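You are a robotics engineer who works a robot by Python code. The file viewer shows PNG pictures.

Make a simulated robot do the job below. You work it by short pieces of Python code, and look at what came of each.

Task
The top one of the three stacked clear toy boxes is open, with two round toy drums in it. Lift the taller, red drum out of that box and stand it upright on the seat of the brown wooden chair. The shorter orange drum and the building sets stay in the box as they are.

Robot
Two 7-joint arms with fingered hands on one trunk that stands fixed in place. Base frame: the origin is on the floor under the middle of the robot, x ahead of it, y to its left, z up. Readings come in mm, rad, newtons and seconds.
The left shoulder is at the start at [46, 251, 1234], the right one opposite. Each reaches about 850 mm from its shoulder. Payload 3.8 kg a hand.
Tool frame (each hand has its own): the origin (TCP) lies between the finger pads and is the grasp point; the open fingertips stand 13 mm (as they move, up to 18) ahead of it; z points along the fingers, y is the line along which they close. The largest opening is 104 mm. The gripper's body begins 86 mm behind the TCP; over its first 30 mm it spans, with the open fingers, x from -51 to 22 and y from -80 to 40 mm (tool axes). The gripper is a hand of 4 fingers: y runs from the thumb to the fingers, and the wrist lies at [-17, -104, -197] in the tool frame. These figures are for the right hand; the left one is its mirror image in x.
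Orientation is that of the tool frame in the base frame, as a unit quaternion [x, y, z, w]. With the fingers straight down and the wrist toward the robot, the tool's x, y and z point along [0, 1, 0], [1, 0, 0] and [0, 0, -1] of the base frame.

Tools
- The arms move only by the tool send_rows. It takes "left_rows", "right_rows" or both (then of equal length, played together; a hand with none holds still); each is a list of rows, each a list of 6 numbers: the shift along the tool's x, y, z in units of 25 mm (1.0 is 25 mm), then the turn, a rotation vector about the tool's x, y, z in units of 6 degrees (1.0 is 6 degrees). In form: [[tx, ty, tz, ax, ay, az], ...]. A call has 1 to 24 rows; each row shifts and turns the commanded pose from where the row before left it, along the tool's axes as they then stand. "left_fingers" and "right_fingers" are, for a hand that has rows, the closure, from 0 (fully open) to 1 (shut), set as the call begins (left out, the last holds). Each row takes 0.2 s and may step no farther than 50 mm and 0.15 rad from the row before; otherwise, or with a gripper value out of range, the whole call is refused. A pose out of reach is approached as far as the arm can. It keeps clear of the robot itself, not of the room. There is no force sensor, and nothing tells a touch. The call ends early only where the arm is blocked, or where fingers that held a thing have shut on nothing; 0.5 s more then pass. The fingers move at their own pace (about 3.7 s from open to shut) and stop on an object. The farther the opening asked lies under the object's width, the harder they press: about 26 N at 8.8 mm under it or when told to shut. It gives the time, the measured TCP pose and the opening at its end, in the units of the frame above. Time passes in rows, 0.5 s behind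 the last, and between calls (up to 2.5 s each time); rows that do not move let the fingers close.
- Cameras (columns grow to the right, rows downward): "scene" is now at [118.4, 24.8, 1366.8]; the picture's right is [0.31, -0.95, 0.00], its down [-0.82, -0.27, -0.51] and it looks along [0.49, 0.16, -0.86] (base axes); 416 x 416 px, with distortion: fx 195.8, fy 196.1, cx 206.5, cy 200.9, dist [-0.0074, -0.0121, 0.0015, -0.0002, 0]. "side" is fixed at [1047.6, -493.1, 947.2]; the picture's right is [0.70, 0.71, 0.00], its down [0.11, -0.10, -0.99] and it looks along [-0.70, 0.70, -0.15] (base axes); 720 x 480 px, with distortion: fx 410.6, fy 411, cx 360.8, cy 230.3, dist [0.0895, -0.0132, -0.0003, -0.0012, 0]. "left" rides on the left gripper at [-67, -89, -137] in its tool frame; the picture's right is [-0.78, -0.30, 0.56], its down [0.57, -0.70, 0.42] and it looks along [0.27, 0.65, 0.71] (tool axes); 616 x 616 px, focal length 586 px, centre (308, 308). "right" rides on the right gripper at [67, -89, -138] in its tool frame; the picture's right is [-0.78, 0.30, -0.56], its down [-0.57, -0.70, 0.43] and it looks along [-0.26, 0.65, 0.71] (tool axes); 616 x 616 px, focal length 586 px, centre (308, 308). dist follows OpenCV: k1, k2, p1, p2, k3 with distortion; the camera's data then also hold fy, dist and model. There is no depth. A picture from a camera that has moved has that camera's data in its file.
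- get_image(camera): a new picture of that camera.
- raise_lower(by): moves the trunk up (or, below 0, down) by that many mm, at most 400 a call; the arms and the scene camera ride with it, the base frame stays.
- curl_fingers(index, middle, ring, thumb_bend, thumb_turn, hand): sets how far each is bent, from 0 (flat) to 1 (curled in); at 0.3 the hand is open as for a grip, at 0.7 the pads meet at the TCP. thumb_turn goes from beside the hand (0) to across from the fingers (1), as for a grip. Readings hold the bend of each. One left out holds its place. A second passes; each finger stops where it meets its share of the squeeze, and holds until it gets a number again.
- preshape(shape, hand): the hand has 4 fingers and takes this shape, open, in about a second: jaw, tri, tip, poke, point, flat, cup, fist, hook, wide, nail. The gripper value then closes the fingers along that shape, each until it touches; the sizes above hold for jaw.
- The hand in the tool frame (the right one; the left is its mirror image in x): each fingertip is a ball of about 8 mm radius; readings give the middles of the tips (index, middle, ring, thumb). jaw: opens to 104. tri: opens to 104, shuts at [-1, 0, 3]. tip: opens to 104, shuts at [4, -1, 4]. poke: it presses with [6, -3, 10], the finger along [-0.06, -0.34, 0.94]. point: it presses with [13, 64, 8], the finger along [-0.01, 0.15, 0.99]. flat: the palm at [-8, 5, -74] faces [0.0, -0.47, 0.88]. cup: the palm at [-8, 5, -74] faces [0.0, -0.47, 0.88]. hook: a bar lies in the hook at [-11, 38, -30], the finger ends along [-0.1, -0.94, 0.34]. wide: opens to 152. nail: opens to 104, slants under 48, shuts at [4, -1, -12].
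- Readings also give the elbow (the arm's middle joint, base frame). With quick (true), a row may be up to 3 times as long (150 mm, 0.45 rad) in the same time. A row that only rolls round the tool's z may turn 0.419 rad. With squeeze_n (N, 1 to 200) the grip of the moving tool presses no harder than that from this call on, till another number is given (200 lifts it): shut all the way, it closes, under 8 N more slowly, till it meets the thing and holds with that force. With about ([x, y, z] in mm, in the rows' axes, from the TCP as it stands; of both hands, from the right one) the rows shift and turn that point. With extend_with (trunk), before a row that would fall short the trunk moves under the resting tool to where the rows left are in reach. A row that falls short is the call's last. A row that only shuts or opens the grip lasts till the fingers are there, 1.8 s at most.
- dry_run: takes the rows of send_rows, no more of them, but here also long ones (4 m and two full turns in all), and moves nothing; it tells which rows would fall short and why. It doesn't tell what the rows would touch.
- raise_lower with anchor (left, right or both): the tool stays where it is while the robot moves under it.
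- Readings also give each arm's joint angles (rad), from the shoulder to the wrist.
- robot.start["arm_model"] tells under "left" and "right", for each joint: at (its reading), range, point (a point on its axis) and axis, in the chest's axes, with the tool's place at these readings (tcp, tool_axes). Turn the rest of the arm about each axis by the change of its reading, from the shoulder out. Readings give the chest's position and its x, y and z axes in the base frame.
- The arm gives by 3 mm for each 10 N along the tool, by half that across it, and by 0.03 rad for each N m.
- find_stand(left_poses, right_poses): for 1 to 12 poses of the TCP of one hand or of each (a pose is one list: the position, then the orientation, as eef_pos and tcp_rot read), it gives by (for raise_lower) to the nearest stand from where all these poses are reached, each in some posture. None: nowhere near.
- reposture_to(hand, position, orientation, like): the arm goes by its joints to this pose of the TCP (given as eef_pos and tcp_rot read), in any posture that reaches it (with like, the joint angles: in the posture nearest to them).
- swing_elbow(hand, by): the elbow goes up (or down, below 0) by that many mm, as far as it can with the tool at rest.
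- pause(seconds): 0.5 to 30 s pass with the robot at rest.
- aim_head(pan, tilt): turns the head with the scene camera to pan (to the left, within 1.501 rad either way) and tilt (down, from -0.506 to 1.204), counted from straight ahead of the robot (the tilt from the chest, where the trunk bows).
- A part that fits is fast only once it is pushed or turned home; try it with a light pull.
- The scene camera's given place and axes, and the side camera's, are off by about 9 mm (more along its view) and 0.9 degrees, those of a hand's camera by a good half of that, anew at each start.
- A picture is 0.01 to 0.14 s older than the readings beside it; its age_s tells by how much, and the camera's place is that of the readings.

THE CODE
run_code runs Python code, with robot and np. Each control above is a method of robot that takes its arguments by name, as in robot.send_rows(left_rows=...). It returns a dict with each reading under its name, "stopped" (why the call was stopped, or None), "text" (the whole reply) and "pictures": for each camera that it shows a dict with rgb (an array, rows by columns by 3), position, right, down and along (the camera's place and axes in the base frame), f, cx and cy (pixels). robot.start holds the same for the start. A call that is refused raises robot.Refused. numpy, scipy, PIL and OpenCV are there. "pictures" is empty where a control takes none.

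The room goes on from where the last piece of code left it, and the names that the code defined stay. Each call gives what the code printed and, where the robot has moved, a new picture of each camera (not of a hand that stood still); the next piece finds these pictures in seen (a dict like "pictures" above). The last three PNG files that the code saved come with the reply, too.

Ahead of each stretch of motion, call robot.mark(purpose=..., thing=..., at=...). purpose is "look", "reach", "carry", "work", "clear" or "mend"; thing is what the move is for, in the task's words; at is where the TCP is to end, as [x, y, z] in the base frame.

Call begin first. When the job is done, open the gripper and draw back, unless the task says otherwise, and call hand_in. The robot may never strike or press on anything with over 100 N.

Request:
begin()

```text
The code runs in /workdir/runs/start0.
clock: 0.0
left_eef_pos: [390.6, 461.8, 1060.4]
left_tcp_rot: [0.707, 0.707, 0.0, 0.0]
left_opening: 103.4
left_shape: jaw
left_bend: [0.3, 0.3, 0.3, 0.3, 0.98]
left_fingertips: [[-11.2, 59.2, 3.5], [10.7, 59.5, 4.1], [34.7, 60.0, -0.5], [0.2, -59.7, 0.7]]
left_joint angles: [-0.03, 1.004, 0.609, 2.224, 1.117, -1.648, 0.271]
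left_elbow: [54.9, 531.2, 1073.2]
right_eef_pos: [432.0, 14.6, 1120.9]
right_tcp_rot: [0.706, 0.708, -0.002, 0.0]
right_opening: 103.8
right_shape: jaw
right_bend: [0.3, 0.3, 0.3, 0.3, 0.98]
right_fingertips: [[12.6, 59.5, 2.2], [-10.7, 59.8, 3.8], [-34.6, 59.1, 0.3], [0.3, -60.1, 0.8]]
right_joint angles: [1.749, 0.234, -1.395, 2.019, -2.037, 1.82, -1.463]
right_elbow: [365.3, -298.6, 1276.2]
trunk travel left (down, up): [-385.0, 371.0]
chest position: [29.4, 0.2, 1233.7]
chest axes: [[0.9973, -0.0003, -0.0731], [0.0002, 1.0, -0.0014], [0.0731, 0.0014, 0.9973]]
head pan, tilt: [0.314, 1.033]
at 0 s; pictures: scene, right, left, side
```

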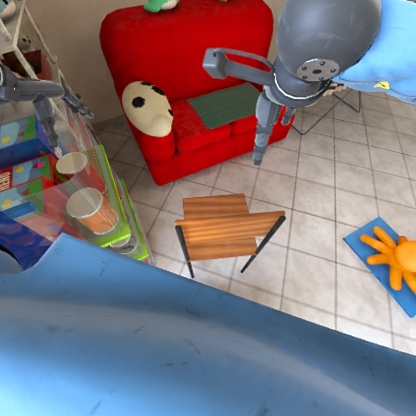

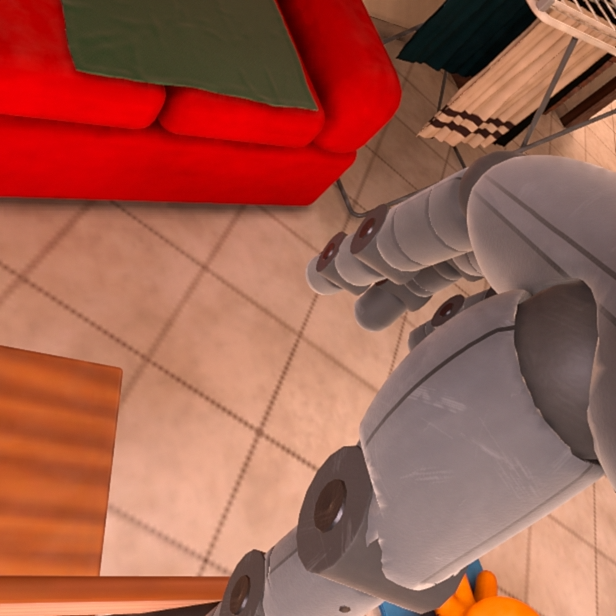

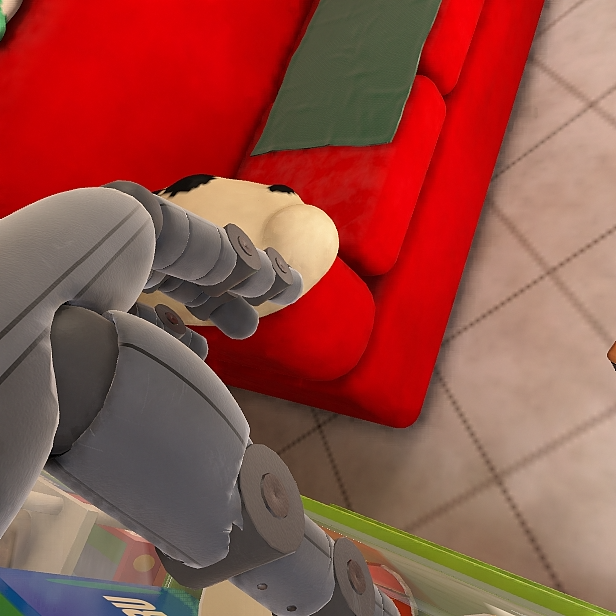

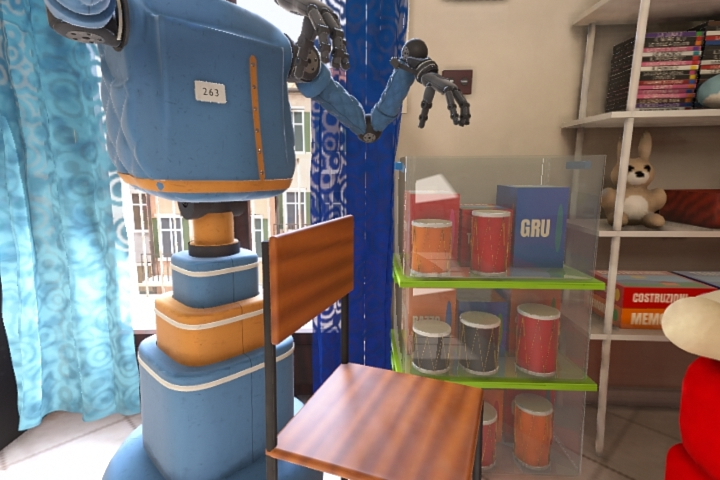

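```python
from PIL import Image
import cv2
S=robot.start
print(S.keys())
for k,p in S['pictures'].items():
    print(k,{a:(b if a!='rgb' else b.shape) for a,b in p.items()})
print(S['arm_model'])
def save(p,name,box=None,s=3):
    im=Image.fromarray(p['rgb'])
    if box: im=im.crop(box)
    im=im.resize((im.width*s,im.height*s),Image.BICUBIC); im.save(name)
save(S['pictures']['side'],'a.png',(380,130,620,310),5)
save(S['pictures']['scene'],'b.png',(0,80,180,280),5)
```

```text
dict_keys(['stopped', 'text', 'clock', 'left_eef_pos', 'left_tcp_rot', 'left_opening', 'left_shape', 'left_bend', 'left_fingertips', 'left_joint angles', 'left_elbow', 'right_eef_pos', 'right_tcp_rot', 'right_opening', 'right_shape', 'right_bend', 'right_fingertips', 'right_joint angles', 'right_elbow', 'trunk travel left (down, up)', 'chest position', 'chest axes', 'head pan, tilt', 'pictures', 'arm_model'])
scene {'position': array([ 118.4,   24.8, 1366.8]), 'right': array([ 3.083e-01, -9.513e-01,  5.000e-04]), 'down': array([-0.8181, -0.2654, -0.5101]), 'along': array([ 0.4854,  0.1569, -0.8601]), 'f': 195.8, 'cx': 206.5, 'cy': 200.9, 'fy': 196.1, 'dist': array([-0.0074, -0.0121,  0.0015, -0.0002,  0.    ]), 'model': 'radial', 'age_s': 0.039, 'rgb': (416, 416, 3)}
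right {'position': array([ 341.8,   81.1, 1259.7]), 'right': array([ 0.2958, -0.7756,  0.5576]), 'down': array([-0.702 , -0.5723, -0.4238]), 'along': array([ 0.6479, -0.2661, -0.7138]), 'f': 585.8, 'cx': 308.0, 'cy': 308.0, 'age_s': 0.048, 'rgb': (616, 616, 3)}
left {'position': array([ 302.3,  396.7, 1196.4]), 'right': array([-0.2986, -0.776 , -0.5557]), 'down': array([-0.7013,  0.5732, -0.4237]), 'along': array([ 0.6473,  0.2633, -0.7154]), 'f': 585.8, 'cx': 308.0, 'cy': 308.0, 'age_s': 0.027, 'rgb': (616, 616, 3)}
side {'position': array([1047.6, -493.1,  947.2]), 'right': array([0.7033, 0.7109, 0.    ]), 'down': array([ 0.1056, -0.1045, -0.9889]), 'along': array([-0.703 ,  0.6955, -0.1485]), 'f': 410.6, 'cx': 360.8, 'cy': 230.3, 'fy': 411.0, 'dist': array([ 0.0895, -0.0132, -0.0003, -0.0012,  0.    ]), 'model': 'radial', 'age_s': 0.063, 'rgb': (480, 720, 3)}
{'left': {'at': [-0.02967, 1.00374, 0.60877, 2.22337, 1.11666, -1.64846, 0.27053], 'range': [[-1.15192, 2.96706], [-0.40143, 2.56563], [-2.56563, 2.56563], [0.03491, 2.51327], [-2.86234, 2.86234], [-2.00713, 2.00713], [-3.00197, 3.00197]], 'point': [[16.6, 179.9, 0.9], [16.6, 248.9, 1.0], [15.2, 330.6, -50.8], [36.6, 530.2, -158.1], [115.0, 529.9, -96.6], [250.8, 475.4, 43.3], [287.1, 475.5, 2.0]], 'axis': [[0.0001, -1.0, -0.0014], [0.9996, 0.0001, -0.027], [0.0146, -0.8442, 0.5358], [0.553, -0.4396, -0.7078], [-0.6707, 0.2691, -0.6912], [-0.2016, -0.9629, -0.1793], [-0.6597, -0.0019, 0.7516]], 'slides': [False, False, False, False, False, False, False], 'tcp': [369.6, 459.2, -145.0], 'tool_axes': [[0.0008, 1.0, 0.0032], [0.9972, -0.001, 0.0745], [0.0745, 0.0031, -0.9972]]}, 'right': {'at': [1.74865, 0.23405, -1.39434, 2.01952, -2.0375, 1.8202, -1.46276], 'range': [[-1.15192, 2.96706], [-0.40143, 2.56563], [-2.56563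, 2.56563], [0.03491, 2.51327], [-2.86234, 2.86234], [-2.00713, 2.00713], [-3.00197, 3.00197]], 'point': [[16.7, -183.3, 0.4], [16.7, -252.4, 0.3], [109.2, -274.8, 17.2], [330.9, -298.9, 62.9], [335.9, -201.0, 81.6], [287.1, -6.1, 105.5], [323.4, -6.0, 64.1]], 'axis': [[0.0001, -1.0, -0.0014], [0.1796, 0.0014, -0.9837], [0.9569, -0.2321, 0.1744], [-0.2169, -0.1721, 0.9609], [-0.2412, 0.9633, 0.1181], [-0.7472, -0.1066, -0.656], [0.6597, 0.0011, -0.7516]], 'slides': [False, False, False, False, False, False, False], 'tcp': [405.9, 11.0, -82.7], 'tool_axes': [[0.0002, 1.0, 0.0017], [0.9972, -0.0003, 0.0745], [0.0745, 0.0017, -0.9972]]}}
at 0 s; pictures: a.png, b.png
```

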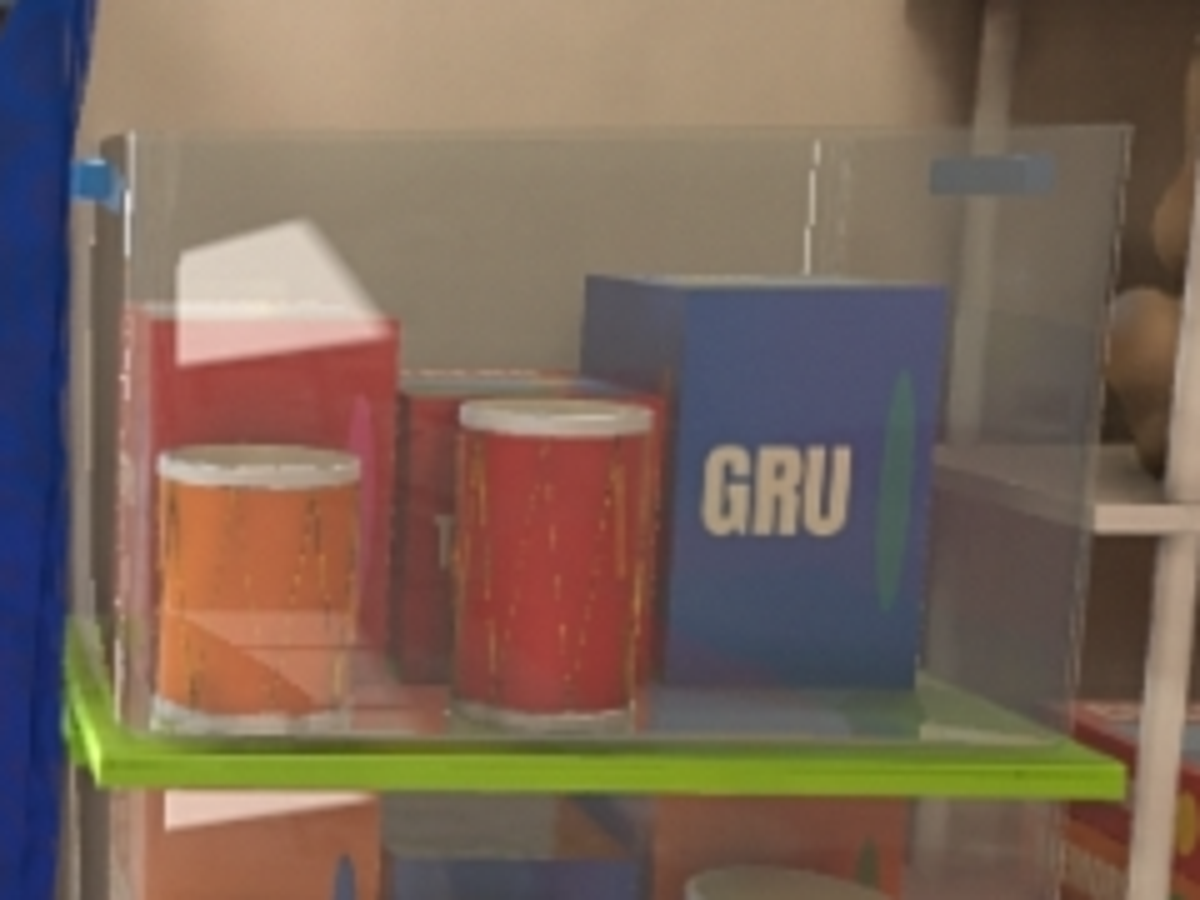

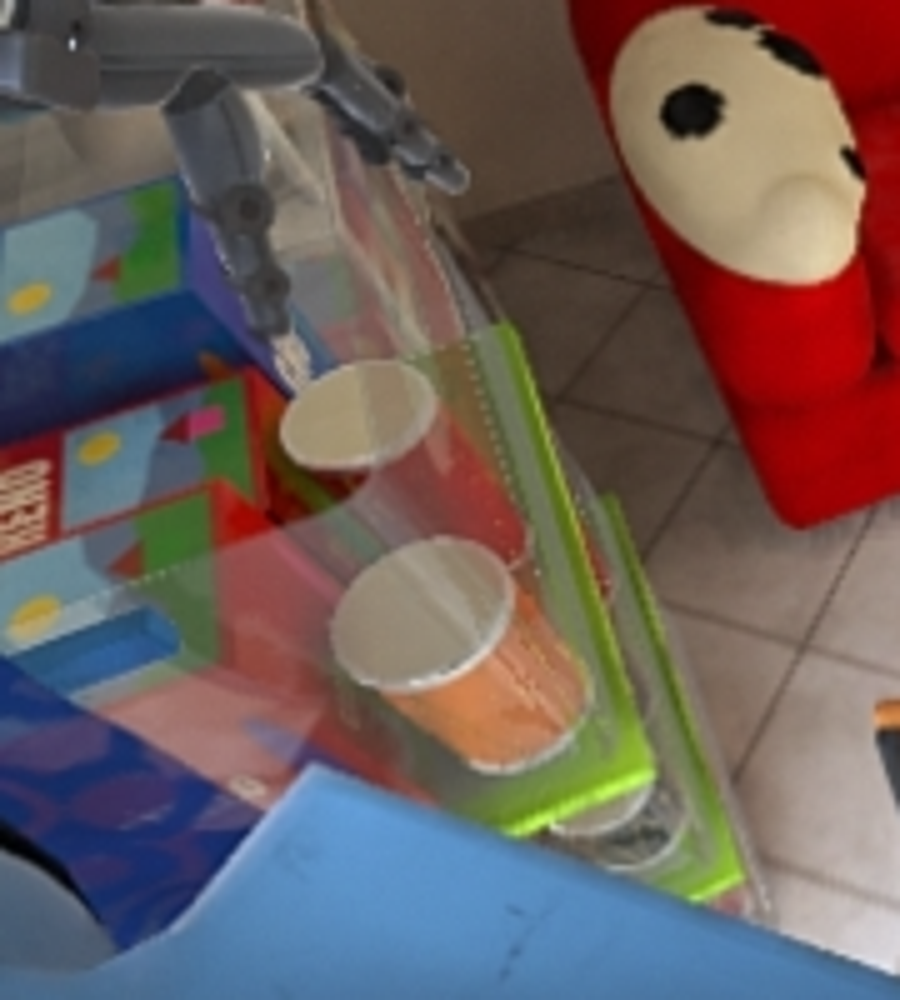

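```python
def Kd(p):
    K=np.array([[p['f'],0,p['cx']],[0,p.get('fy',p['f']),p['cy']],[0,0,1.]])
    return K,np.array(p.get('dist',np.zeros(5)),float)
def Rm(p): return np.array([p['right'],p['down'],p['along']],float)
def ray(p,u,v):
    K,d=Kd(p)
    x=cv2.undistortPointsIter(np.array([[[u,v]]],float),K,d,None,None,(3,100,1e-9))[0,0]
    r=Rm(p).T@np.array([x[0],x[1],1]); return np.array(p['position'],float),r/np.linalg.norm(r)
def proj(p,X):
    K,d=Kd(p); X=np.atleast_2d(np.array(X,float))
    Xc=(X-p['position'])@Rm(p).T
    return cv2.projectPoints(Xc,np.zeros(3),np.zeros(3),K,d)[0][:,0]
def tri(*obs):
    A=np.zeros((3,3));b=np.zeros(3);rs=[]
    for p,u,v in obs:
        o,r=ray(p,u,v);M=np.eye(3)-np.outer(r,r);A+=M;b+=M@o;rs.append((o,M))
    X=np.linalg.solve(A,b)
    return X.round(1),[round(float(np.linalg.norm(M@(X-o))),1) for o,M in rs]
def onz(p,u,v,z):
    o,r=ray(p,u,v);return (o+r*(z-o[2])/r[2]).round(1)
sc=S['pictures']['scene'];sd=S['pictures']['side'];lf=S['pictures']['left'];rt=S['pictures']['right']
A=lambda x,y:(380+x/5-.5+.1,130+y/5-.5+.1)
B=lambda x,y:(x/5-.5+.1,80+y/5-.5+.1)
print('red top',tri((sd,*A(556,408)),(sc,*B(358,414))))
print('orange top',tri((sd,*A(260,457)),(sc,*B(423,612))))
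print('lid corner near',tri((sd,*A(100,763)),(sc,*B(653,770))))
print('lid corner far',tri((sd,*A(1124,768)),(sc,*B(512,324))))
save(sd,'a.png',(240,200,520,480),4)
save(sc,'b.png',(160,180,300,290),7)
```

```text
red top (array([436.2, 661.8, 815.8]), [3.4, 3.4])
orange top (array([313.9, 533. , 787.3]), [2.8, 2.8])
lid corner near (array([299.1, 407.1, 619.3]), [0.3, 0.3])
lid corner far (array([707.3, 809.5, 619.5]), [3.6, 3.6])
at 0 s; pictures: a.png, b.png
```

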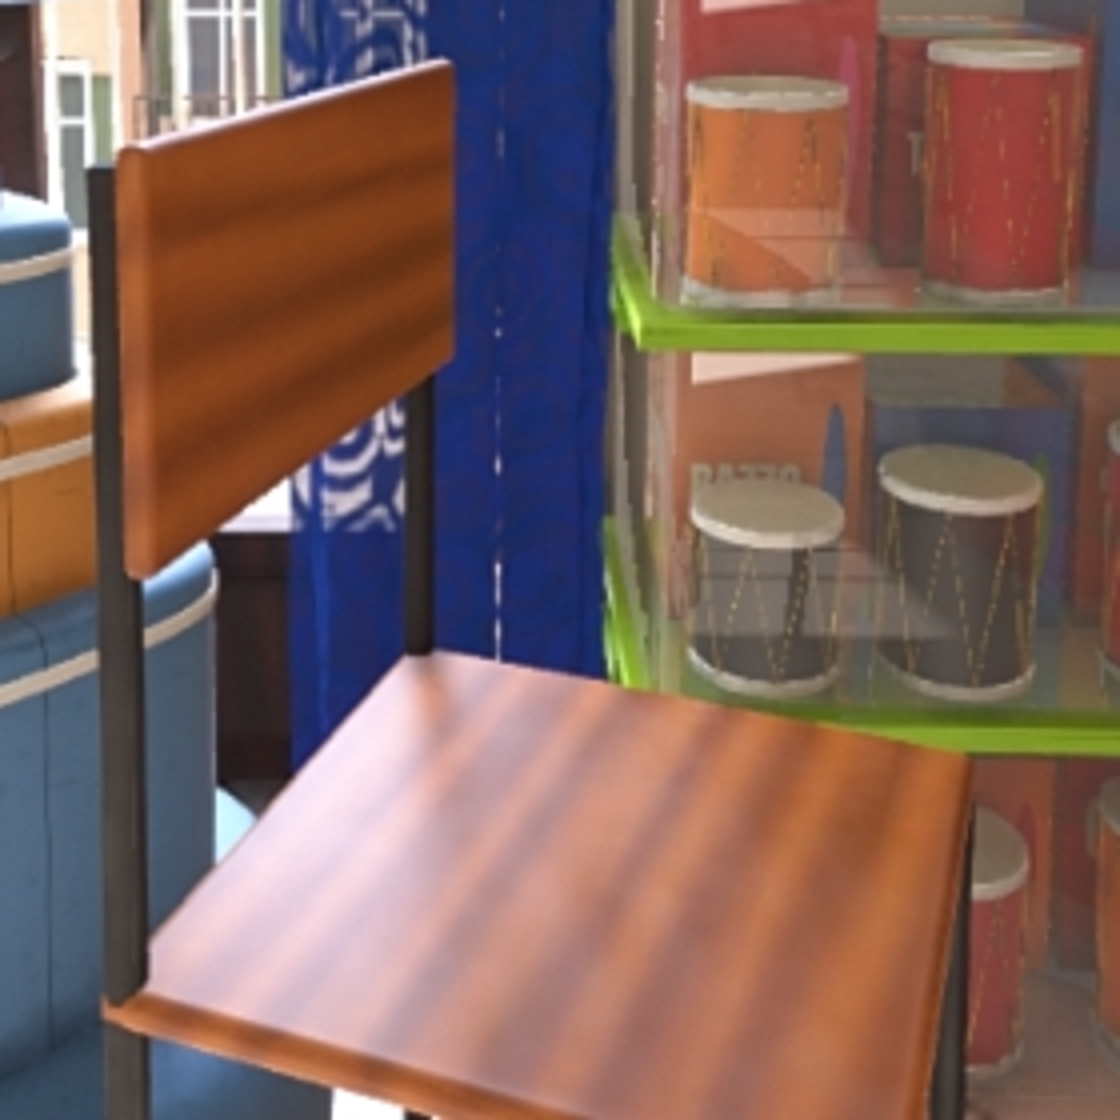

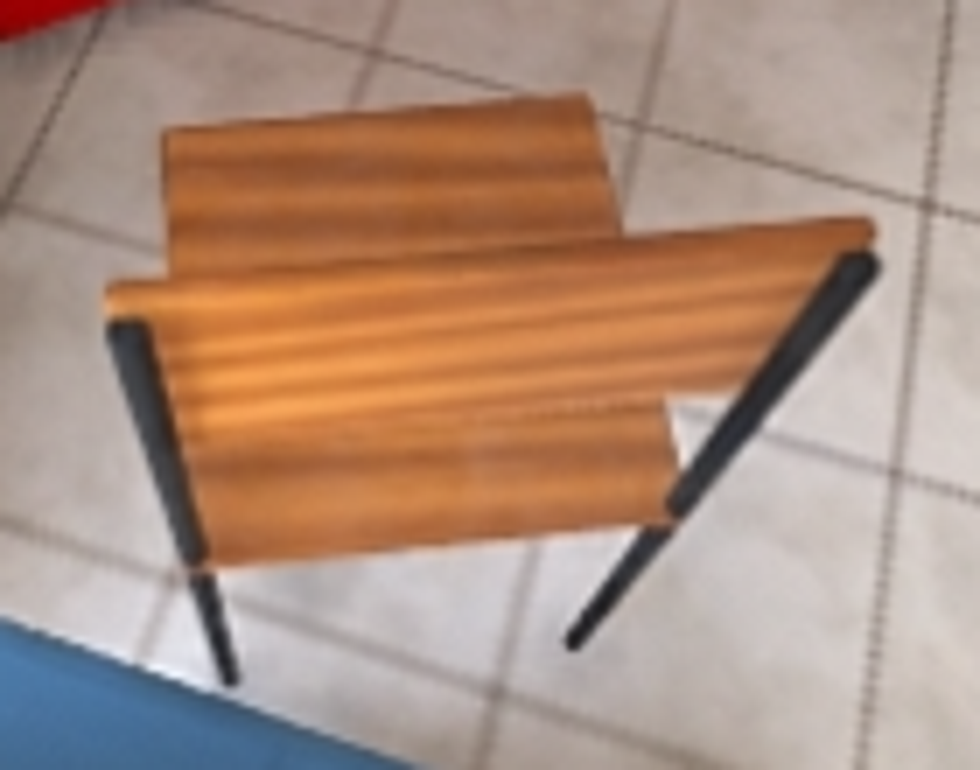

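```python
C=lambda x,y:(240+x/4-.5+.125,200+y/4-.5+.125)
D=lambda x,y:(160+x/7-.5,180+y/7-.5)
print('back top left',tri((sd,*C(445,62)),(sc,*D(107,287))))
print('back top right',tri((sd,*C(130,150)),(sc,*D(873,218))))
print('seat front left',tri((sd,*C(972,757)),(sc,*D(164,131))))
print('seat rear right',tri((sd,*C(104,1003)),(sc,*D(682,520))))
print('seat rear left',tri((sd,*C(408,652)),(sc,*D(190,572))))
for z in (450,460,470): print(z,onz(sc,*D(586,92),z),onz(rt,122,369,z),onz(sc,*D(164,131),z),onz(lf,608,355,z),onz(sd,*C(972,757),z))
print(tri((sc,*D(586,92)),(rt,122,369)))
print('drum width')
def width(p,a,b,X):
    o,r1=ray(p,*a);o,r2=ray(p,*b);d=np.linalg.norm(X-o);return 2*d*np.sin(np.arccos(r1@r2)/2)
print(width(sd,A(459,415),A(655,417),np.array([436,662,815])),width(sd,A(159,465),A(361,467),np.array([314,533,787])))
o,r=ray(sd,*A(545,722));print(o+r*np.linalg.norm((np.array([436,662])-o[:2]))/np.linalg.norm(r[:2]))
```

```text
back top left (array([324. , 189.9, 835.6]), [0.9, 0.9])
back top right (array([ 459.4, -117.8,  833.4]), [1.7, 1.7])
seat front left (array([613.3, 321.6, 451.5]), [2.2, 2.2])
seat rear right (array([ 436. , -125.4,  442.8]), [2.5, 2.5])
seat rear left (array([300. , 178.5, 452.8]), [0.9, 0.9])
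450 [750.1  13.5 450. ] [758.2  12.3 450. ] [612.2 320.4 450. ] [618.6 333.1 450. ] [612.2 327.4 450. ]
460 [743.2  13.6 460. ] [753.1  13.2 460. ] [606.8 317.2 460. ] [614.3 333.9 460. ] [621.  310.9 460. ]
470 [736.3  13.7 470. ] [748.  14. 470.] [601.4 313.9 470. ] [610.1 334.8 470. ] [629.8 294.4 470. ]
(array([774.9,  11.2, 415.6]), [2.0, 2.0])
drum width
111.32791917254056 120.54714547697957
[439.89660011 664.05476396 623.61256321]
at 0 s; pictures: none, as the robot has not moved
```

```python
from scipy.spatial.transform import Rotation as Ro, Slerp
O=np.array([299.1,407.1,0]);ea=np.array([707.3-299.1,809.5-407.1,0]);print(np.linalg.norm(ea));ea/=np.linalg.norm(ea);en=np.array([-ea[1],ea[0],0])
def bx(X): X=np.array(X)-O; return np.array([X@ea,X@en,X[2]]).round(1)
def onn(p,u,v,n):
    o,r=ray(p,u,v);t=(n-(o-O)@en)/(r@en);return bx(o+t*r)
print('rim',onn(sd,*A(130,131),10),onn(sd,*A(1132,125),10))
print('bottom',onn(sd,*A(118,738),10),onn(sd,*A(1070,745),10))
for nm,a,b in [('GRU near top',A(688,289),B(190,288)),('GRU far top',A(948,286),B(180,177)),('red tall far top',A(399,320),B(220,478)),('treno far top',A(665,396),B(255,370)),('rim far',A(1132,125),B(322,125))]:
    X,e=tri((sd,*a),(sc,*b));print(nm,X,bx(X),e)
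print('red',bx([436.2,661.8,815.8]),'orange',bx([313.9,533,787.3]))
def Rdown(h):
    h=np.radians(h);return np.array([[-np.sin(h),np.cos(h),0],[np.cos(h),np.sin(h),0],[0,0,-1.]]).T
def rows_between(poses):
    rows=[]
    for (p0,R0),(p1,R1) in zip(poses[:-1],poses[1:]):
        rows.append(list(R0.T@(np.array(p1)-p0)/25)+list(np.degrees(Ro.from_matrix(R0.T@R1).as_rotvec())/6))
    return [[float(x) for x in r] for r in rows]
def cur(r): return np.array(r['left_eef_pos'],float),Ro.from_quat(r['left_tcp_rot']).as_matrix()
d=robot.dry_run(left_rows=rows_between([cur(S),(np.array([436,662,1020.]),Rdown(20)),(np.array([436,662,785.]),Rdown(20)),(np.array([436,662,1160.]),Rdown(20)),(np.array([560,150,1160.]),Rdown(-15)),(np.array([560,150,610.]),Rdown(-15))]))
print(d)
```

```text
573.1954291513497
rim [ 12.2  10.  982. ] [554.   10.  979.7]
bottom [ 11.   10.  631.5] [551.3  10.  632.4]
GRU near top [459.4 779.8 884.8] [375.8 152.9 884.8] [1.8, 1.8]
GRU far top [567.9 894.6 882.5] [533.7 158.5 882.5] [5.1, 5.1]
red tall far top [331.8 654.7 866.2] [197.1 153.4 866.2] [1.8, 1.8]
treno far top [450.8 771.5 815.5] [363.9 153.  815.5] [4.4, 4.4]
rim far [659.7 797.  939.5] [530.5  24.5 939.5] [48.7, 48.7]
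red [276.4  85.1 815.8] orange [ 98.9  79.3 787.3]
{'stopped': None, 'text': 'every row is in reach\nleft fingertips at the last pose, as now bent (base frame): [[612.0, 123.0, 608.0], [619.0, 145.0, 607.0], [625.0, 168.0, 611.0], [500.0, 165.0, 610.0]]', 'every row is in reach': '', 'left fingertips at the last pose, as now bent (base frame)': [[612.0, 123.0, 608.0], [619.0, 145.0, 607.0], [625.0, 168.0, 611.0], [500.0, 165.0, 610.0]], 'pictures': {}}
at 0 s; pictures: scene, side
```

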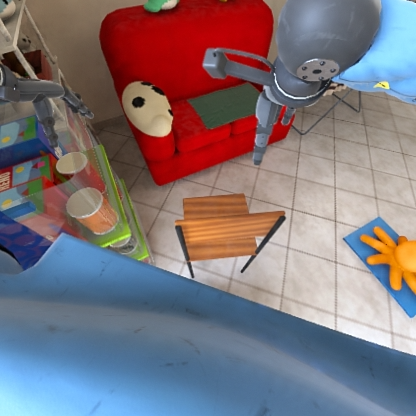

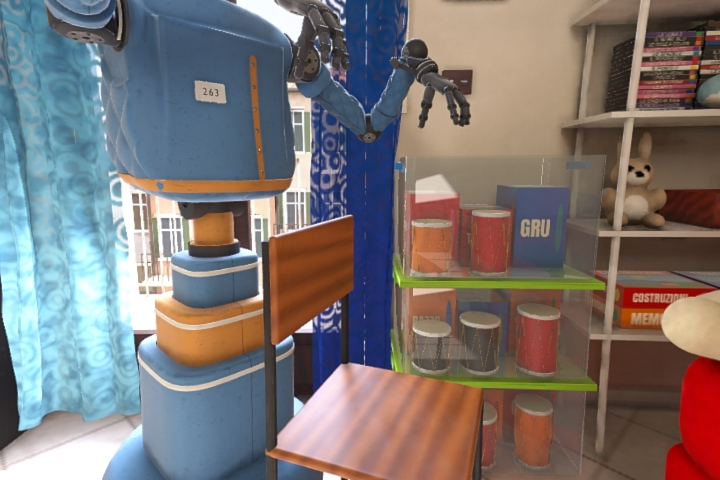

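```python
AM=S['arm_model']['left']
q0=np.array(AM['at']);PT=np.array(AM['point']);AX=np.array(AM['axis']);AX/=np.linalg.norm(AX,axis=1)[:,None]
def fk(q,cp,cR):
    R=np.eye(3);t=np.zeros(3);P=[];Z=[]
    for i in range(7):
        p=R@PT[i]+t;z=R@AX[i];P.append(p);Z.append(z)
        Ri=Ro.from_rotvec(z*(q[i]-q0[i])).as_matrix();R=Ri@R;t=Ri@(t-p)+p
    tcp=R@np.array(AM['tcp'])+t;Rt=R@np.array(AM['tool_axes']).T
    return cR@tcp+cp,cR@Rt,np.array(P)@cR.T+cp,np.array(Z)@cR.T
def chest(r): return np.array(r['chest position'],float),np.array(r['chest axes'],float).T
def ik(q,p,R,cp,cR):
    q=q.copy()
    for _ in range(30):
        t,Rt,P,Z=fk(q,cp,cR)
        e=np.r_[(p-t)/1000,Ro.from_matrix(R@Rt.T).as_rotvec()]
        J=np.vstack([np.cross(Z,(t-P)/1000).T,Z.T])
        q+=J.T@np.linalg.solve(J@J.T+1e-5*np.eye(6),e)
        if np.abs(e).max()<1e-5:break
    return q
cp,cR=chest(S);t,Rt,P,Z=fk(q0,cp,cR);print(t,P[3],P[5])
def interp(a,b,n):
    s=Slerp([0,1],Ro.from_matrix([a[1],b[1]]))
    return [(a[0]+(b[0]-a[0])*k/n,s(k/n).as_matrix()) for k in range(1,n+1)]
Rg=Rdown(25)@Ro.from_euler('y',-4,degrees=True).as_matrix()
print(Rg, 'z.en',Rg[:,2]@en)
Rz=lambda d:Ro.from_euler('z',d,degrees=True).as_matrix()
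W=[cur(S),(np.array([436,662,1010.]),Rg),(np.array([436,662,785.]),Rg),(np.array([436,662,1170.]),Rg),(np.array([540,420,1150.]),Rz(-35)@Rg),(np.array([560,250,800.]),Rz(-70)@Rg),(np.array([532,152,605.]),Rz(-75)@Rg)]
q=q0.copy()
for a,b in zip(W[:-1],W[1:]):
    for p,R in interp(a,b,20): q=ik(q,p,R,cp,cR)
    t,Rt,P,Z=fk(q,cp,cR);print(t.round(),q.round(2),'elbow',P[3].round(),bx(P[3]),'wrist',P[5].round(),bx(P[5]))
```

```text
[ 387.49442  459.08612 1061.43086] [  54.45011  530.16768 1072.60913] [ 282.78315  475.58538 1257.88405]
[[-0.42158878  0.90630779  0.02948036]
 [ 0.90410007  0.42261826 -0.06322084]
 [-0.06975647  0.         -0.99756405]] z.en -0.06571867082165035
[ 436.  662. 1010.] [ 0.09  1.06  0.53  1.54  0.95 -1.38  0.14] elbow [  75.  537. 1089.] [ -68.1  250.1 1088.6] wrist [ 328.  645. 1205.] [ 188.2  149.1 1204.9]
[436. 662. 785.] [ 0.1   0.78  0.35  1.18  0.84 -0.9  -0.1 ] elbow [  80.  482. 1011.] [-103.4  207.5 1011. ] wrist [328. 645. 980.] [188.2 149.  979.9]
[ 436.  662. 1170.] [ 0.43  1.43  0.26  1.45  1.23 -1.51  0.24] elbow [  87.  569. 1206.] [ -37.5  264.6 1206.3] wrist [ 328.  645. 1365.] [ 188.2  149.1 1364.9]
[ 540.  420. 1150.] [ 1.07  1.01 -0.35  1.64  1.21 -1.63  0.16] elbow [ 213.  516. 1159.] [  15.5  137.9 1158.8] wrist [ 442.  468. 1345.] [ 144.8  -57.2 1344.9]
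[560. 250. 800.] [ 0.65  0.6  -0.61  1.31  1.16 -1.03 -0.56] elbow [ 218.  417. 1017.] [ -50.4   64.1 1016.6] wrist [508. 345. 995.] [ 105.1 -190.4  994.9]
[532. 152. 605.] [ 0.7   0.12 -0.62  0.42  1.33 -0.66 -1.27] elbow [256. 271. 988.] [-126.2  -66.9  987.7] wrist [488. 252. 800.] [  25.4 -243.5  800. ]
at 0 s; pictures: none, as the robot has not moved
```

```python
for uv in [(20,428),(80,415),(135,413),(60,412)]:
    print([bx(onz(sd,*uv,z)) for z in (0,40,80)])
def ona(p,u,v,a):
    o,r=ray(p,u,v);t=(a-(o-O)@ea)/(r@ea);return bx(o+t*r)
print('lid back corner',bx(onz(sd,*A(68,622),619)))
print('wall/floor in scene',bx(onz(sc,*B(480,222),0)),bx(onz(sc,*B(610,180),0)))
save(sd,'a.png',(270,0,520,250),4)
save(sd,'b.png',(0,240,420,480),3)
```

```text
[array([-1355.5,   284.7,     0. ]), array([-1302.4,   223.5,    40. ]), array([-1249.4,   162.2,    80. ])]
[array([-1195.4,   353.1,     0. ]), array([-1149.2,   288.9,    40. ]), array([-1102.8,   224.8,    80. ])]
[array([-993.9,  356.1,    0. ]), array([-956.1,  291.7,   40. ]), array([-918.3,  227.5,   80. ])]
[array([-1285.4,   377. ,     0. ]), array([-1235.2,   311.7,    40. ]), array([-1185.1,   246.6,    80. ])]
lid back corner [  7.4 400.6 619. ]
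wall/floor in scene [1711.5  121.1    0. ] [1723.6 -162.7    0. ]
at 0 s; pictures: a.png, b.png
```

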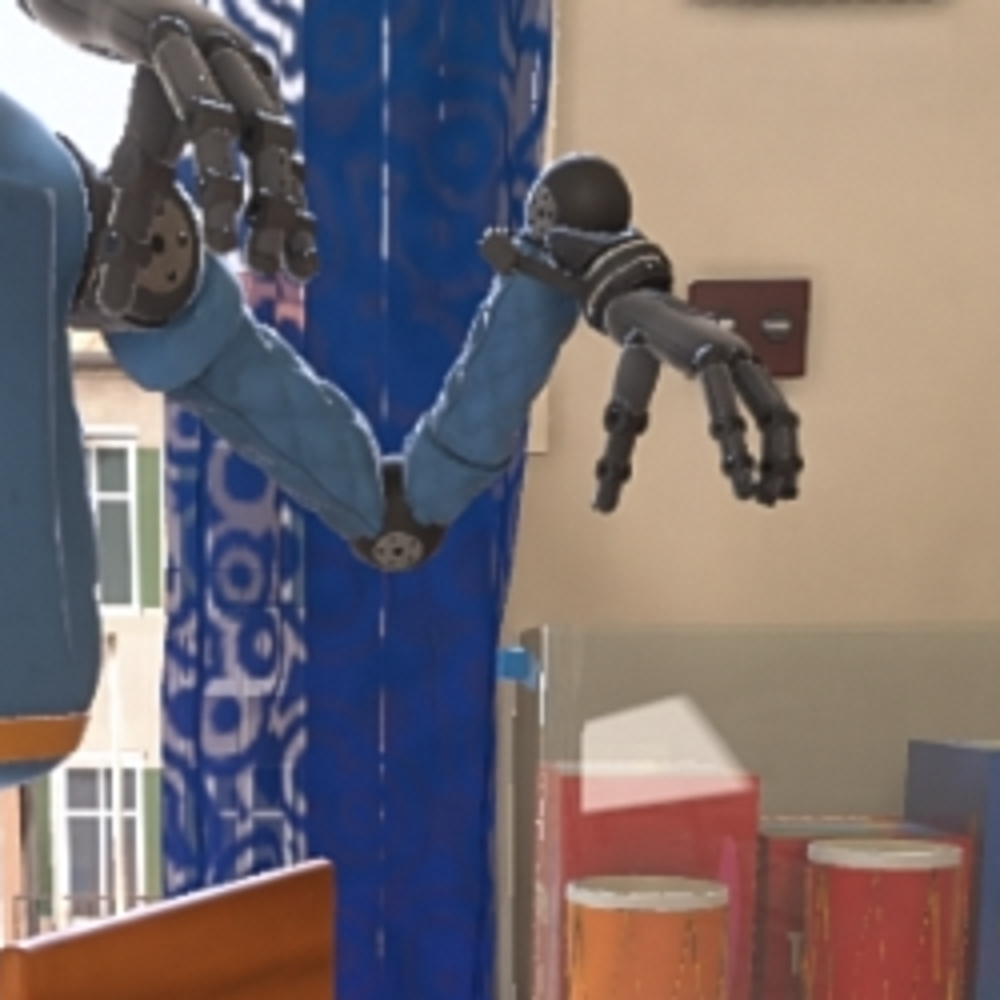

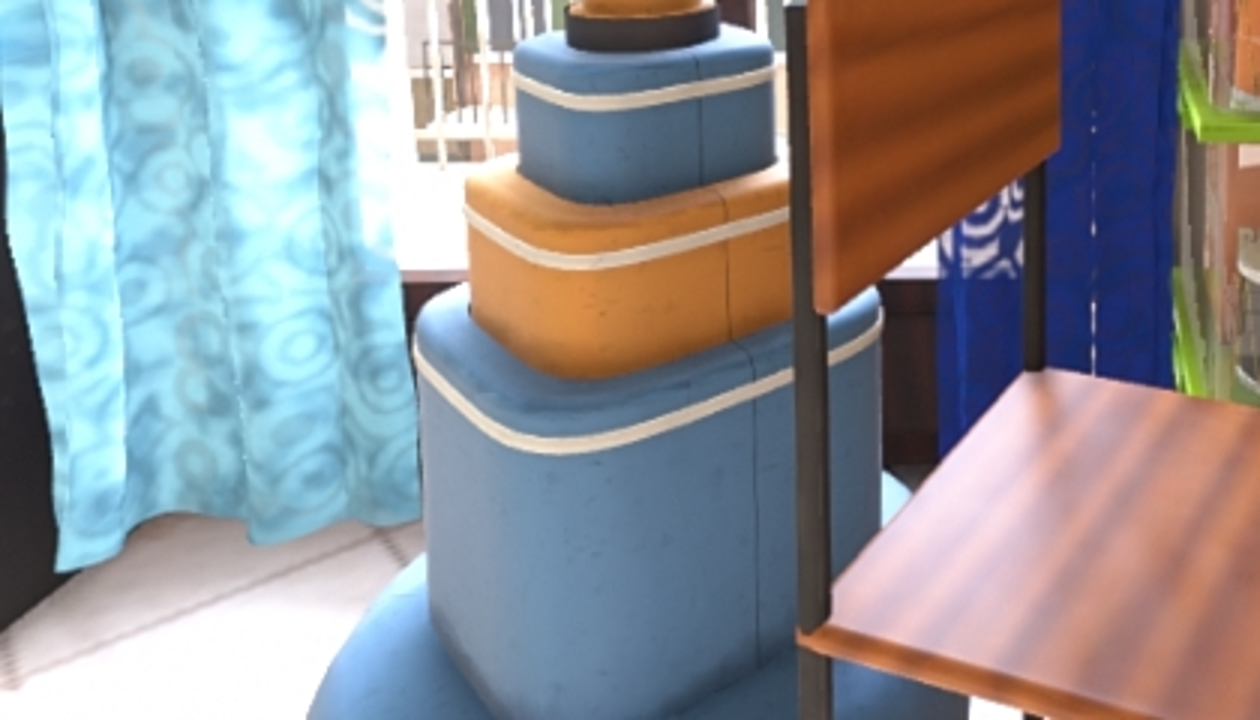

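```python
robot.mark(purpose='look',thing='red drum in the top toy box',at=S['left_eef_pos'])
r=robot.aim_head(pan=1.05,tilt=0.75)
print(r['text'])
sc2=robot.get_image(camera='scene')['pictures']['scene']
save(sc2,'a.png',None,3)
```

```text
clock: 1.5
left_eef_pos: [390.5, 461.9, 1060.0]
left_tcp_rot: [0.707, 0.707, 0.0, 0.0]
left_opening: 103.4
left_shape: jaw
left_bend: [0.3, 0.3, 0.3, 0.3, 0.98]
left_fingertips: [[-11.2, 59.2, 3.5], [10.7, 59.5, 4.1], [34.7, 60.0, -0.5], [0.2, -59.7, 0.7]]
left_joint angles: [-0.03, 1.004, 0.607, 2.222, 1.117, -1.648, 0.271]
left_elbow: [54.9, 531.2, 1073.2]
right_eef_pos: [432.1, 14.8, 1121.4]
right_tcp_rot: [0.706, 0.708, -0.002, 0.0]
right_opening: 103.8
right_shape: jaw
right_bend: [0.3, 0.3, 0.3, 0.3, 0.98]
right_fingertips: [[12.6, 59.5, 2.2], [-10.7, 59.8, 3.8], [-34.6, 59.1, 0.3], [0.3, -60.1, 0.8]]
right_joint angles: [1.751, 0.234, -1.393, 2.018, -2.035, 1.82, -1.464]
right_elbow: [365.3, -298.6, 1276.2]
trunk travel left (down, up): [-385.0, 371.0]
chest position: [29.4, 0.2, 1233.7]
chest axes: [[0.9973, -0.0001, -0.0731], [0.0, 1.0, -0.0014], [0.0731, 0.0014, 0.9973]]
head pan, tilt: [1.051, 0.749]
at 1 s; pictures: scene, side, a.png
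```

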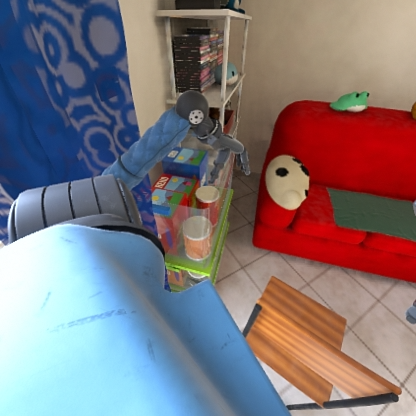

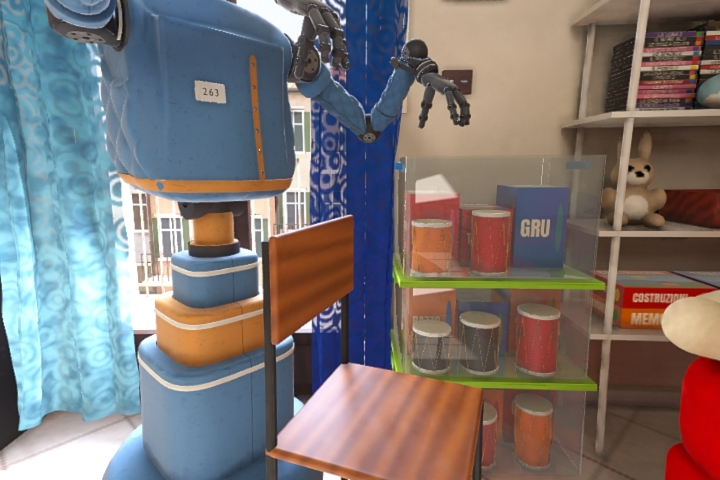

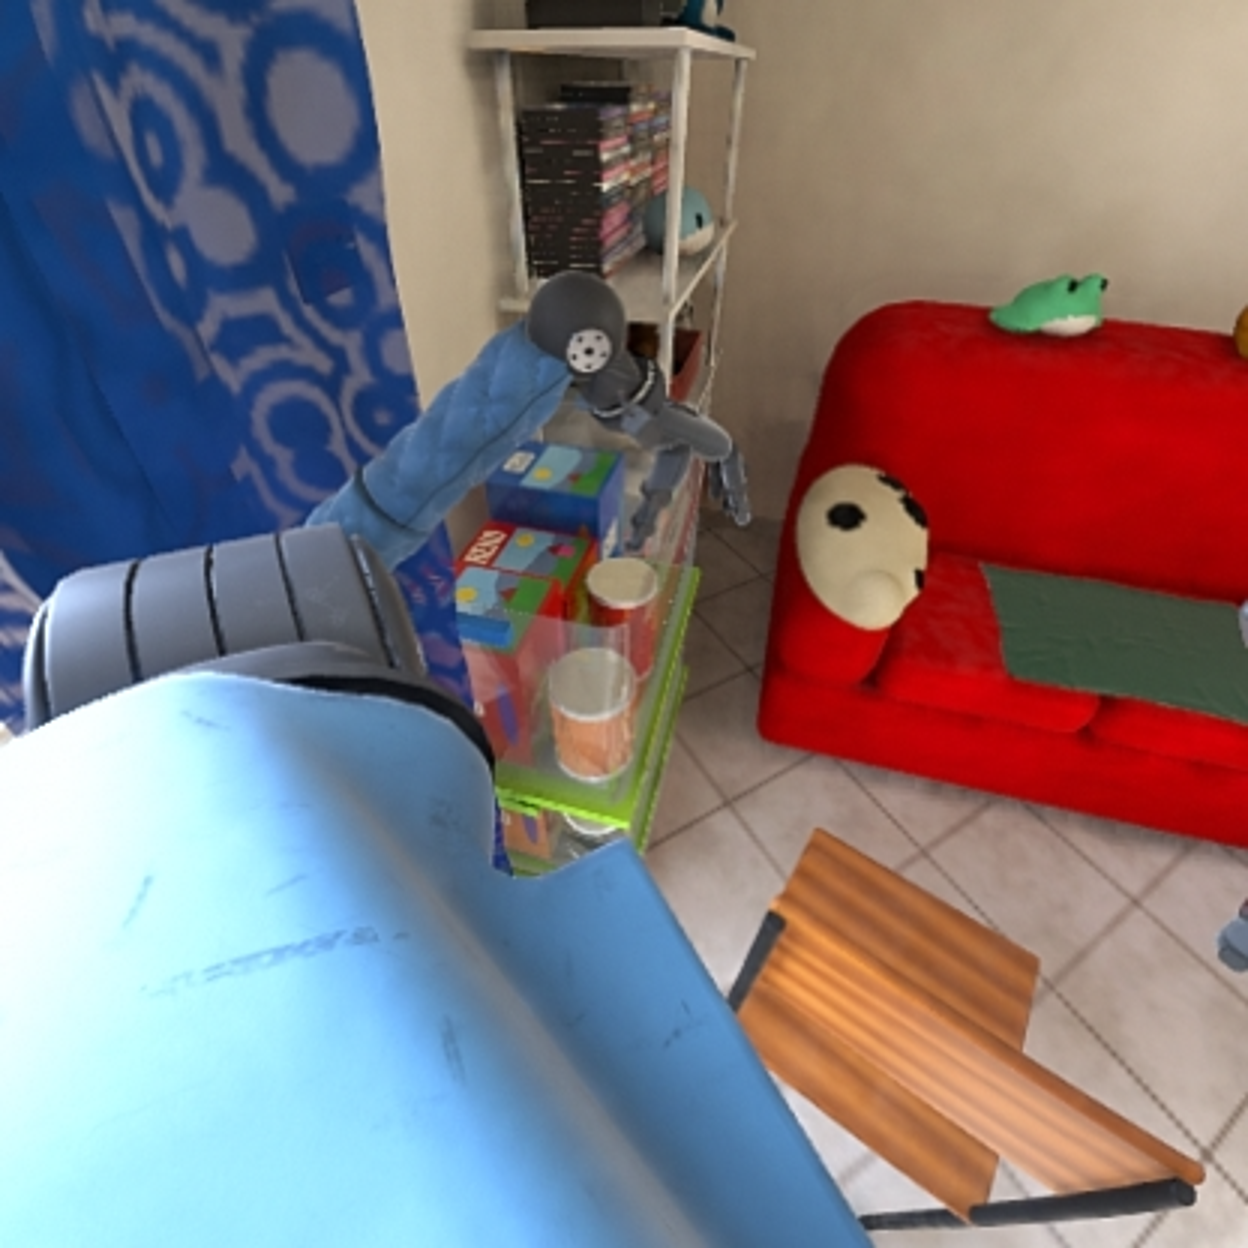

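```python
E=lambda x,y:(x/3-.5,y/3-.5)
F=lambda x,y:(270+x/4-.5,y/4-.5)
edge=np.array([F(553,0),F(550,100),F(540,170),F(530,400),F(515,520),F(500,630),F(492,800),F(490,990)])
for xy in [(358,10),(378,130),(398,280),(418,400),(452,550),(462,650)]:
    o,rr=ray(sc2,*E(*xy));ts=np.arange(300,1500,2.);X=o+ts[:,None]*rr;uv=proj(sd,X)
    k=np.argmin(np.abs(uv[:,0]-np.interp(uv[:,1],edge[:,1],edge[:,0])));print(bx(X[k]),uv[k].round())
X,e=tri((sd,*A(556,408)),(sc2,*E(622,581)));print(X,bx(X),e)
print('wrist ball',tri((sd,*F(580,203)),(sc2,*E(577,320))))
print('thumb tip',tri((sd,*F(603,502)),(sc2,*E(638,541))),cur(S)[0]+cur(S)[1]@np.array(S['left_fingertips'][3]))
print('seat',tri((sd,*C(972,757)),(sc2,*E(817,829))),onz(sc2,*E(1039,960),450))
```

```text
[  24.3  174.9 1416.6] [408.   8.]
[  22.9  176.8 1361.8] [407.  28.]
[  16.6  182.4 1278.9] [404.  58.]
[  14.5  188.  1192.6] [402.  89.]
[   1.7  181.7 1053.9] [398. 134.]
[ -8.4 192.9 923.8] [394. 176.]
[431.9 667.1 813.9] [277.1  91.9 813.9] [5.2, 5.2]
wrist ball (array([ 283.3,  469.7, 1263.1]), [5.7, 5.7])
thumb tip (array([ 324.7,  453. , 1064.2]), [1.6, 1.6]) [ 330.9  462.  1059.7]
seat (array([609.7, 322.7, 448.3]), [5.3, 5.3]) [742.8   9.3 450. ]
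at 1 s; pictures: none, as the robot has not moved
```

```python
def swing(q,ang,cp,cR):
    t,Rt,P,Z=fk(q,cp,cR);p0,R0=t,Rt
    for _ in range(200):
        e=ang-swiv(q,cp,cR)
        if abs(e)<0.2:break
        t,Rt,P,Z=fk(q,cp,cR);J=np.vstack([np.cross(Z,(t-P)/1000).T,Z.T]);n=np.linalg.svd(J)[2][-1]
        g=(swiv(q+n*1e-3,cp,cR)-swiv(q,cp,cR))/1e-3
        q=ik(q+n*np.clip(e/g,-.05,.05),p0,R0,cp,cR)
    return q
def swiv(q,cp,cR):
    t,Rt,P,Z=fk(q,cp,cR);u=P[5]-P[1];u/=np.linalg.norm(u);d=np.array([0,0,-1.]);d-=u*(d@u);d/=np.linalg.norm(d);l=np.cross(u,d)
    e=P[3]-P[1];return np.degrees(np.arctan2(e@l,e@d))
def segd(a,b,c,d):
    s=np.linspace(0,1,60)[:,None];X=a+s*(b-a);Y=c+np.linspace(0,1,150)[:,None]*(d-c)
    return np.linalg.norm(X[:,None]-Y[None],axis=2).min()
ub=lambda a,n,z:O+a*ea+n*en+np.array([0,0,z])
OBS={'curt':(ub(0,185,950),ub(24,175,1450)),'endrim':(ub(15,10,981),ub(15,390,981)),'nearrim':(ub(15,12,981),ub(560,12,981)),'back':(np.array([322,192,835.]),np.array([457,-118,835.]))}
def rep(q,cp,cR):
    t,Rt,P,Z=fk(q,cp,cR)
    cl={k:round(min(segd(P[3],P[5],*v),segd(P[1],P[3],*v))) for k,v in OBS.items()}
    print(t.round(),q.round(2),'sw',round(swiv(q,cp,cR)),'elb',bx(P[3]).round(),cl)
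Rg=Rdown(27)@Ro.from_euler('y',-2,degrees=True).as_matrix()
G=np.array([440,670.,0]);ez=np.array([0,0,1.])
print(swiv(q0,cp,cR))
for up in (90,105):
  for sw in (15,0,-15):
    print('up',up,'sw',sw)
    c2=cp+ez*up;q=swing(q0,sw,c2,cR);rep(q,c2,cR)
    W=[fk(q,c2,cR)[:2],(G+ez*1020,Rg),(G+ez*785,Rg),(G+ez*1170,Rg)]
    for a,b in zip(W[:-1],W[1:]):
        for p,R in interp(a,b,15): q=ik(q,p,R,c2,cR)
        rep(q,c2,cR)
```

```text
48.40031442802915
up 90 sw 15
[ 387.  459. 1151.] [ 0.38  0.58  0.61  2.22  0.79 -2.09 -0.05] sw 15 elb [ -84.  130. 1083.] {'curt': 91, 'endrim': 142, 'nearrim': 185, 'back': 392}
[ 440.  670. 1020.] [ 0.36  0.64  0.7   1.46  0.48 -1.47 -0.21] sw 15 elb [ -80.  147. 1092.] {'curt': 36, 'endrim': 140, 'nearrim': 194, 'back': 411}
[440. 670. 785.] [ 0.39  0.53  0.67  0.76  0.55 -0.78 -0.55] sw 13 elb [ -90.  117. 1074.] {'curt': 58, 'endrim': 56, 'nearrim': 126, 'back': 375}
[ 440.  670. 1170.] [ 0.61  0.84  0.59  1.51  0.53 -1.78 -0.11] sw 14 elb [ -26.  155. 1161.] {'curt': 27, 'endrim': 185, 'nearrim': 234, 'back': 473}
up 90 sw 0
[ 387.  459. 1151.] [ 0.53  0.4   0.67  2.22  0.56 -2.24 -0.28] sw 0 elb [ -84.   62. 1074.] {'curt': 117, 'endrim': 136, 'nearrim': 145, 'back': 337}
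[ 440.  670. 1020.] [ 0.49  0.52  0.82  1.46  0.31 -1.54 -0.37] sw 1 elb [ -74.  102. 1086.] {'curt': 66, 'endrim': 133, 'nearrim': 163, 'back': 374}
[440. 670. 785.] [ 0.46  0.46  0.86  0.76  0.41 -0.82 -0.66] sw -1 elb [ -88.   96. 1072.] {'curt': 71, 'endrim': 55, 'nearrim': 116, 'back': 359}
[ 440.  670. 1170.] [ 0.75  0.7   0.68  1.51  0.31 -1.85 -0.27] sw 0 elb [ -18.  108. 1156.] {'curt': 66, 'endrim': 178, 'nearrim': 202, 'back': 440}
up 90 sw -15
[ 387.  459. 1151.] [ 0.68  0.23  0.75  2.22  0.27 -2.34 -0.57] sw -15 elb [ -86.   -6. 1083.] {'curt': 118, 'endrim': 144, 'nearrim': 144, 'back': 301}
[ 440.  670. 1020.] [ 0.65  0.41  0.96  1.46  0.11 -1.58 -0.56] sw -15 elb [ -64.   51. 1092.] {'curt': 98, 'endrim': 135, 'nearrim': 142, 'back': 346}
[440. 670. 785.] [ 0.54  0.41  1.07  0.76  0.25 -0.86 -0.79] sw -16 elb [ -83.   74. 1075.] {'curt': 85, 'endrim': 57, 'nearrim': 105, 'back': 346}
[ 440.  670. 1170.] [ 0.9   0.57  0.8   1.51  0.06 -1.89 -0.48] sw -16 elb [ -10.   57. 1163.] {'curt': 104, 'endrim': 183, 'nearrim': 189, 'back': 417}
up 105 sw 15
[ 387.  459. 1166.] [ 0.38  0.58  0.61  2.22  0.79 -2.09 -0.05] sw 15 elb [ -84.  130. 1098.] {'curt': 91, 'endrim': 153, 'nearrim': 194, 'back': 402}
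[ 440.  670. 1020.] [ 0.35  0.62  0.7   1.44  0.47 -1.43 -0.22] sw 15 elb [ -84.  145. 1102.] {'curt': 37, 'endrim': 150, 'nearrim': 200, 'back': 416}
[440. 670. 785.] [ 0.43  0.54  0.66  0.66  0.57 -0.72 -0.61] sw 12 elb [ -82.  113. 1095.] {'curt': 60, 'endrim': 68, 'nearrim': 126, 'back': 387}
[ 440.  670. 1170.] [ 0.57  0.82  0.61  1.52  0.52 -1.75 -0.11] sw 14 elb [ -31.  155. 1168.] {'curt': 27, 'endrim': 192, 'nearrim': 240, 'back': 476}
up 105 sw 0
[ 387.  459. 1166.] [ 0.53  0.4   0.67  2.22  0.56 -2.24 -0.28] sw 0 elb [ -84.   62. 1089.] {'curt': 117, 'endrim': 147, 'nearrim': 155, 'back': 347}
[ 440.  670. 1020.] [ 0.48  0.5   0.83  1.44  0.31 -1.5  -0.38] sw 1 elb [ -79.  101. 1096.] {'curt': 66, 'endrim': 143, 'nearrim': 171, 'back': 380}
[440. 670. 785.] [ 0.48  0.49  0.86  0.66  0.43 -0.75 -0.71] sw -2 elb [ -80.   97. 1094.] {'curt': 71, 'endrim': 68, 'nearrim': 121, 'back': 375}
[ 440.  670. 1170.] [ 0.71  0.68  0.7   1.52  0.31 -1.83 -0.28] sw 0 elb [ -23.  108. 1162.] {'curt': 65, 'endrim': 184, 'nearrim': 208, 'back': 443}
up 105 sw -15
[ 387.  459. 1166.] [ 0.68  0.23  0.75  2.22  0.27 -2.34 -0.57] sw -15 elb [ -86.   -6. 1098.] {'curt': 118, 'endrim': 155, 'nearrim': 155, 'back': 314}
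[ 440.  670. 1020.] [ 0.63  0.39  0.97  1.44  0.11 -1.54 -0.57] sw -16 elb [ -69.   51. 1103.] {'curt': 97, 'endrim': 145, 'nearrim': 152, 'back': 353}
[440. 670. 785.] [ 0.56  0.44  1.07  0.66  0.27 -0.78 -0.83] sw -16 elb [ -76.   79. 1097.] {'curt': 83, 'endrim': 70, 'nearrim': 114, 'back': 365}
[ 440.  670. 1170.] [ 0.87  0.55  0.82  1.52  0.06 -1.86 -0.48] sw -16 elb [ -15.   56. 1169.] {'curt': 102, 'endrim': 190, 'nearrim': 195, 'back': 420}
at 1 s; pictures: none, as the robot has not moved
```

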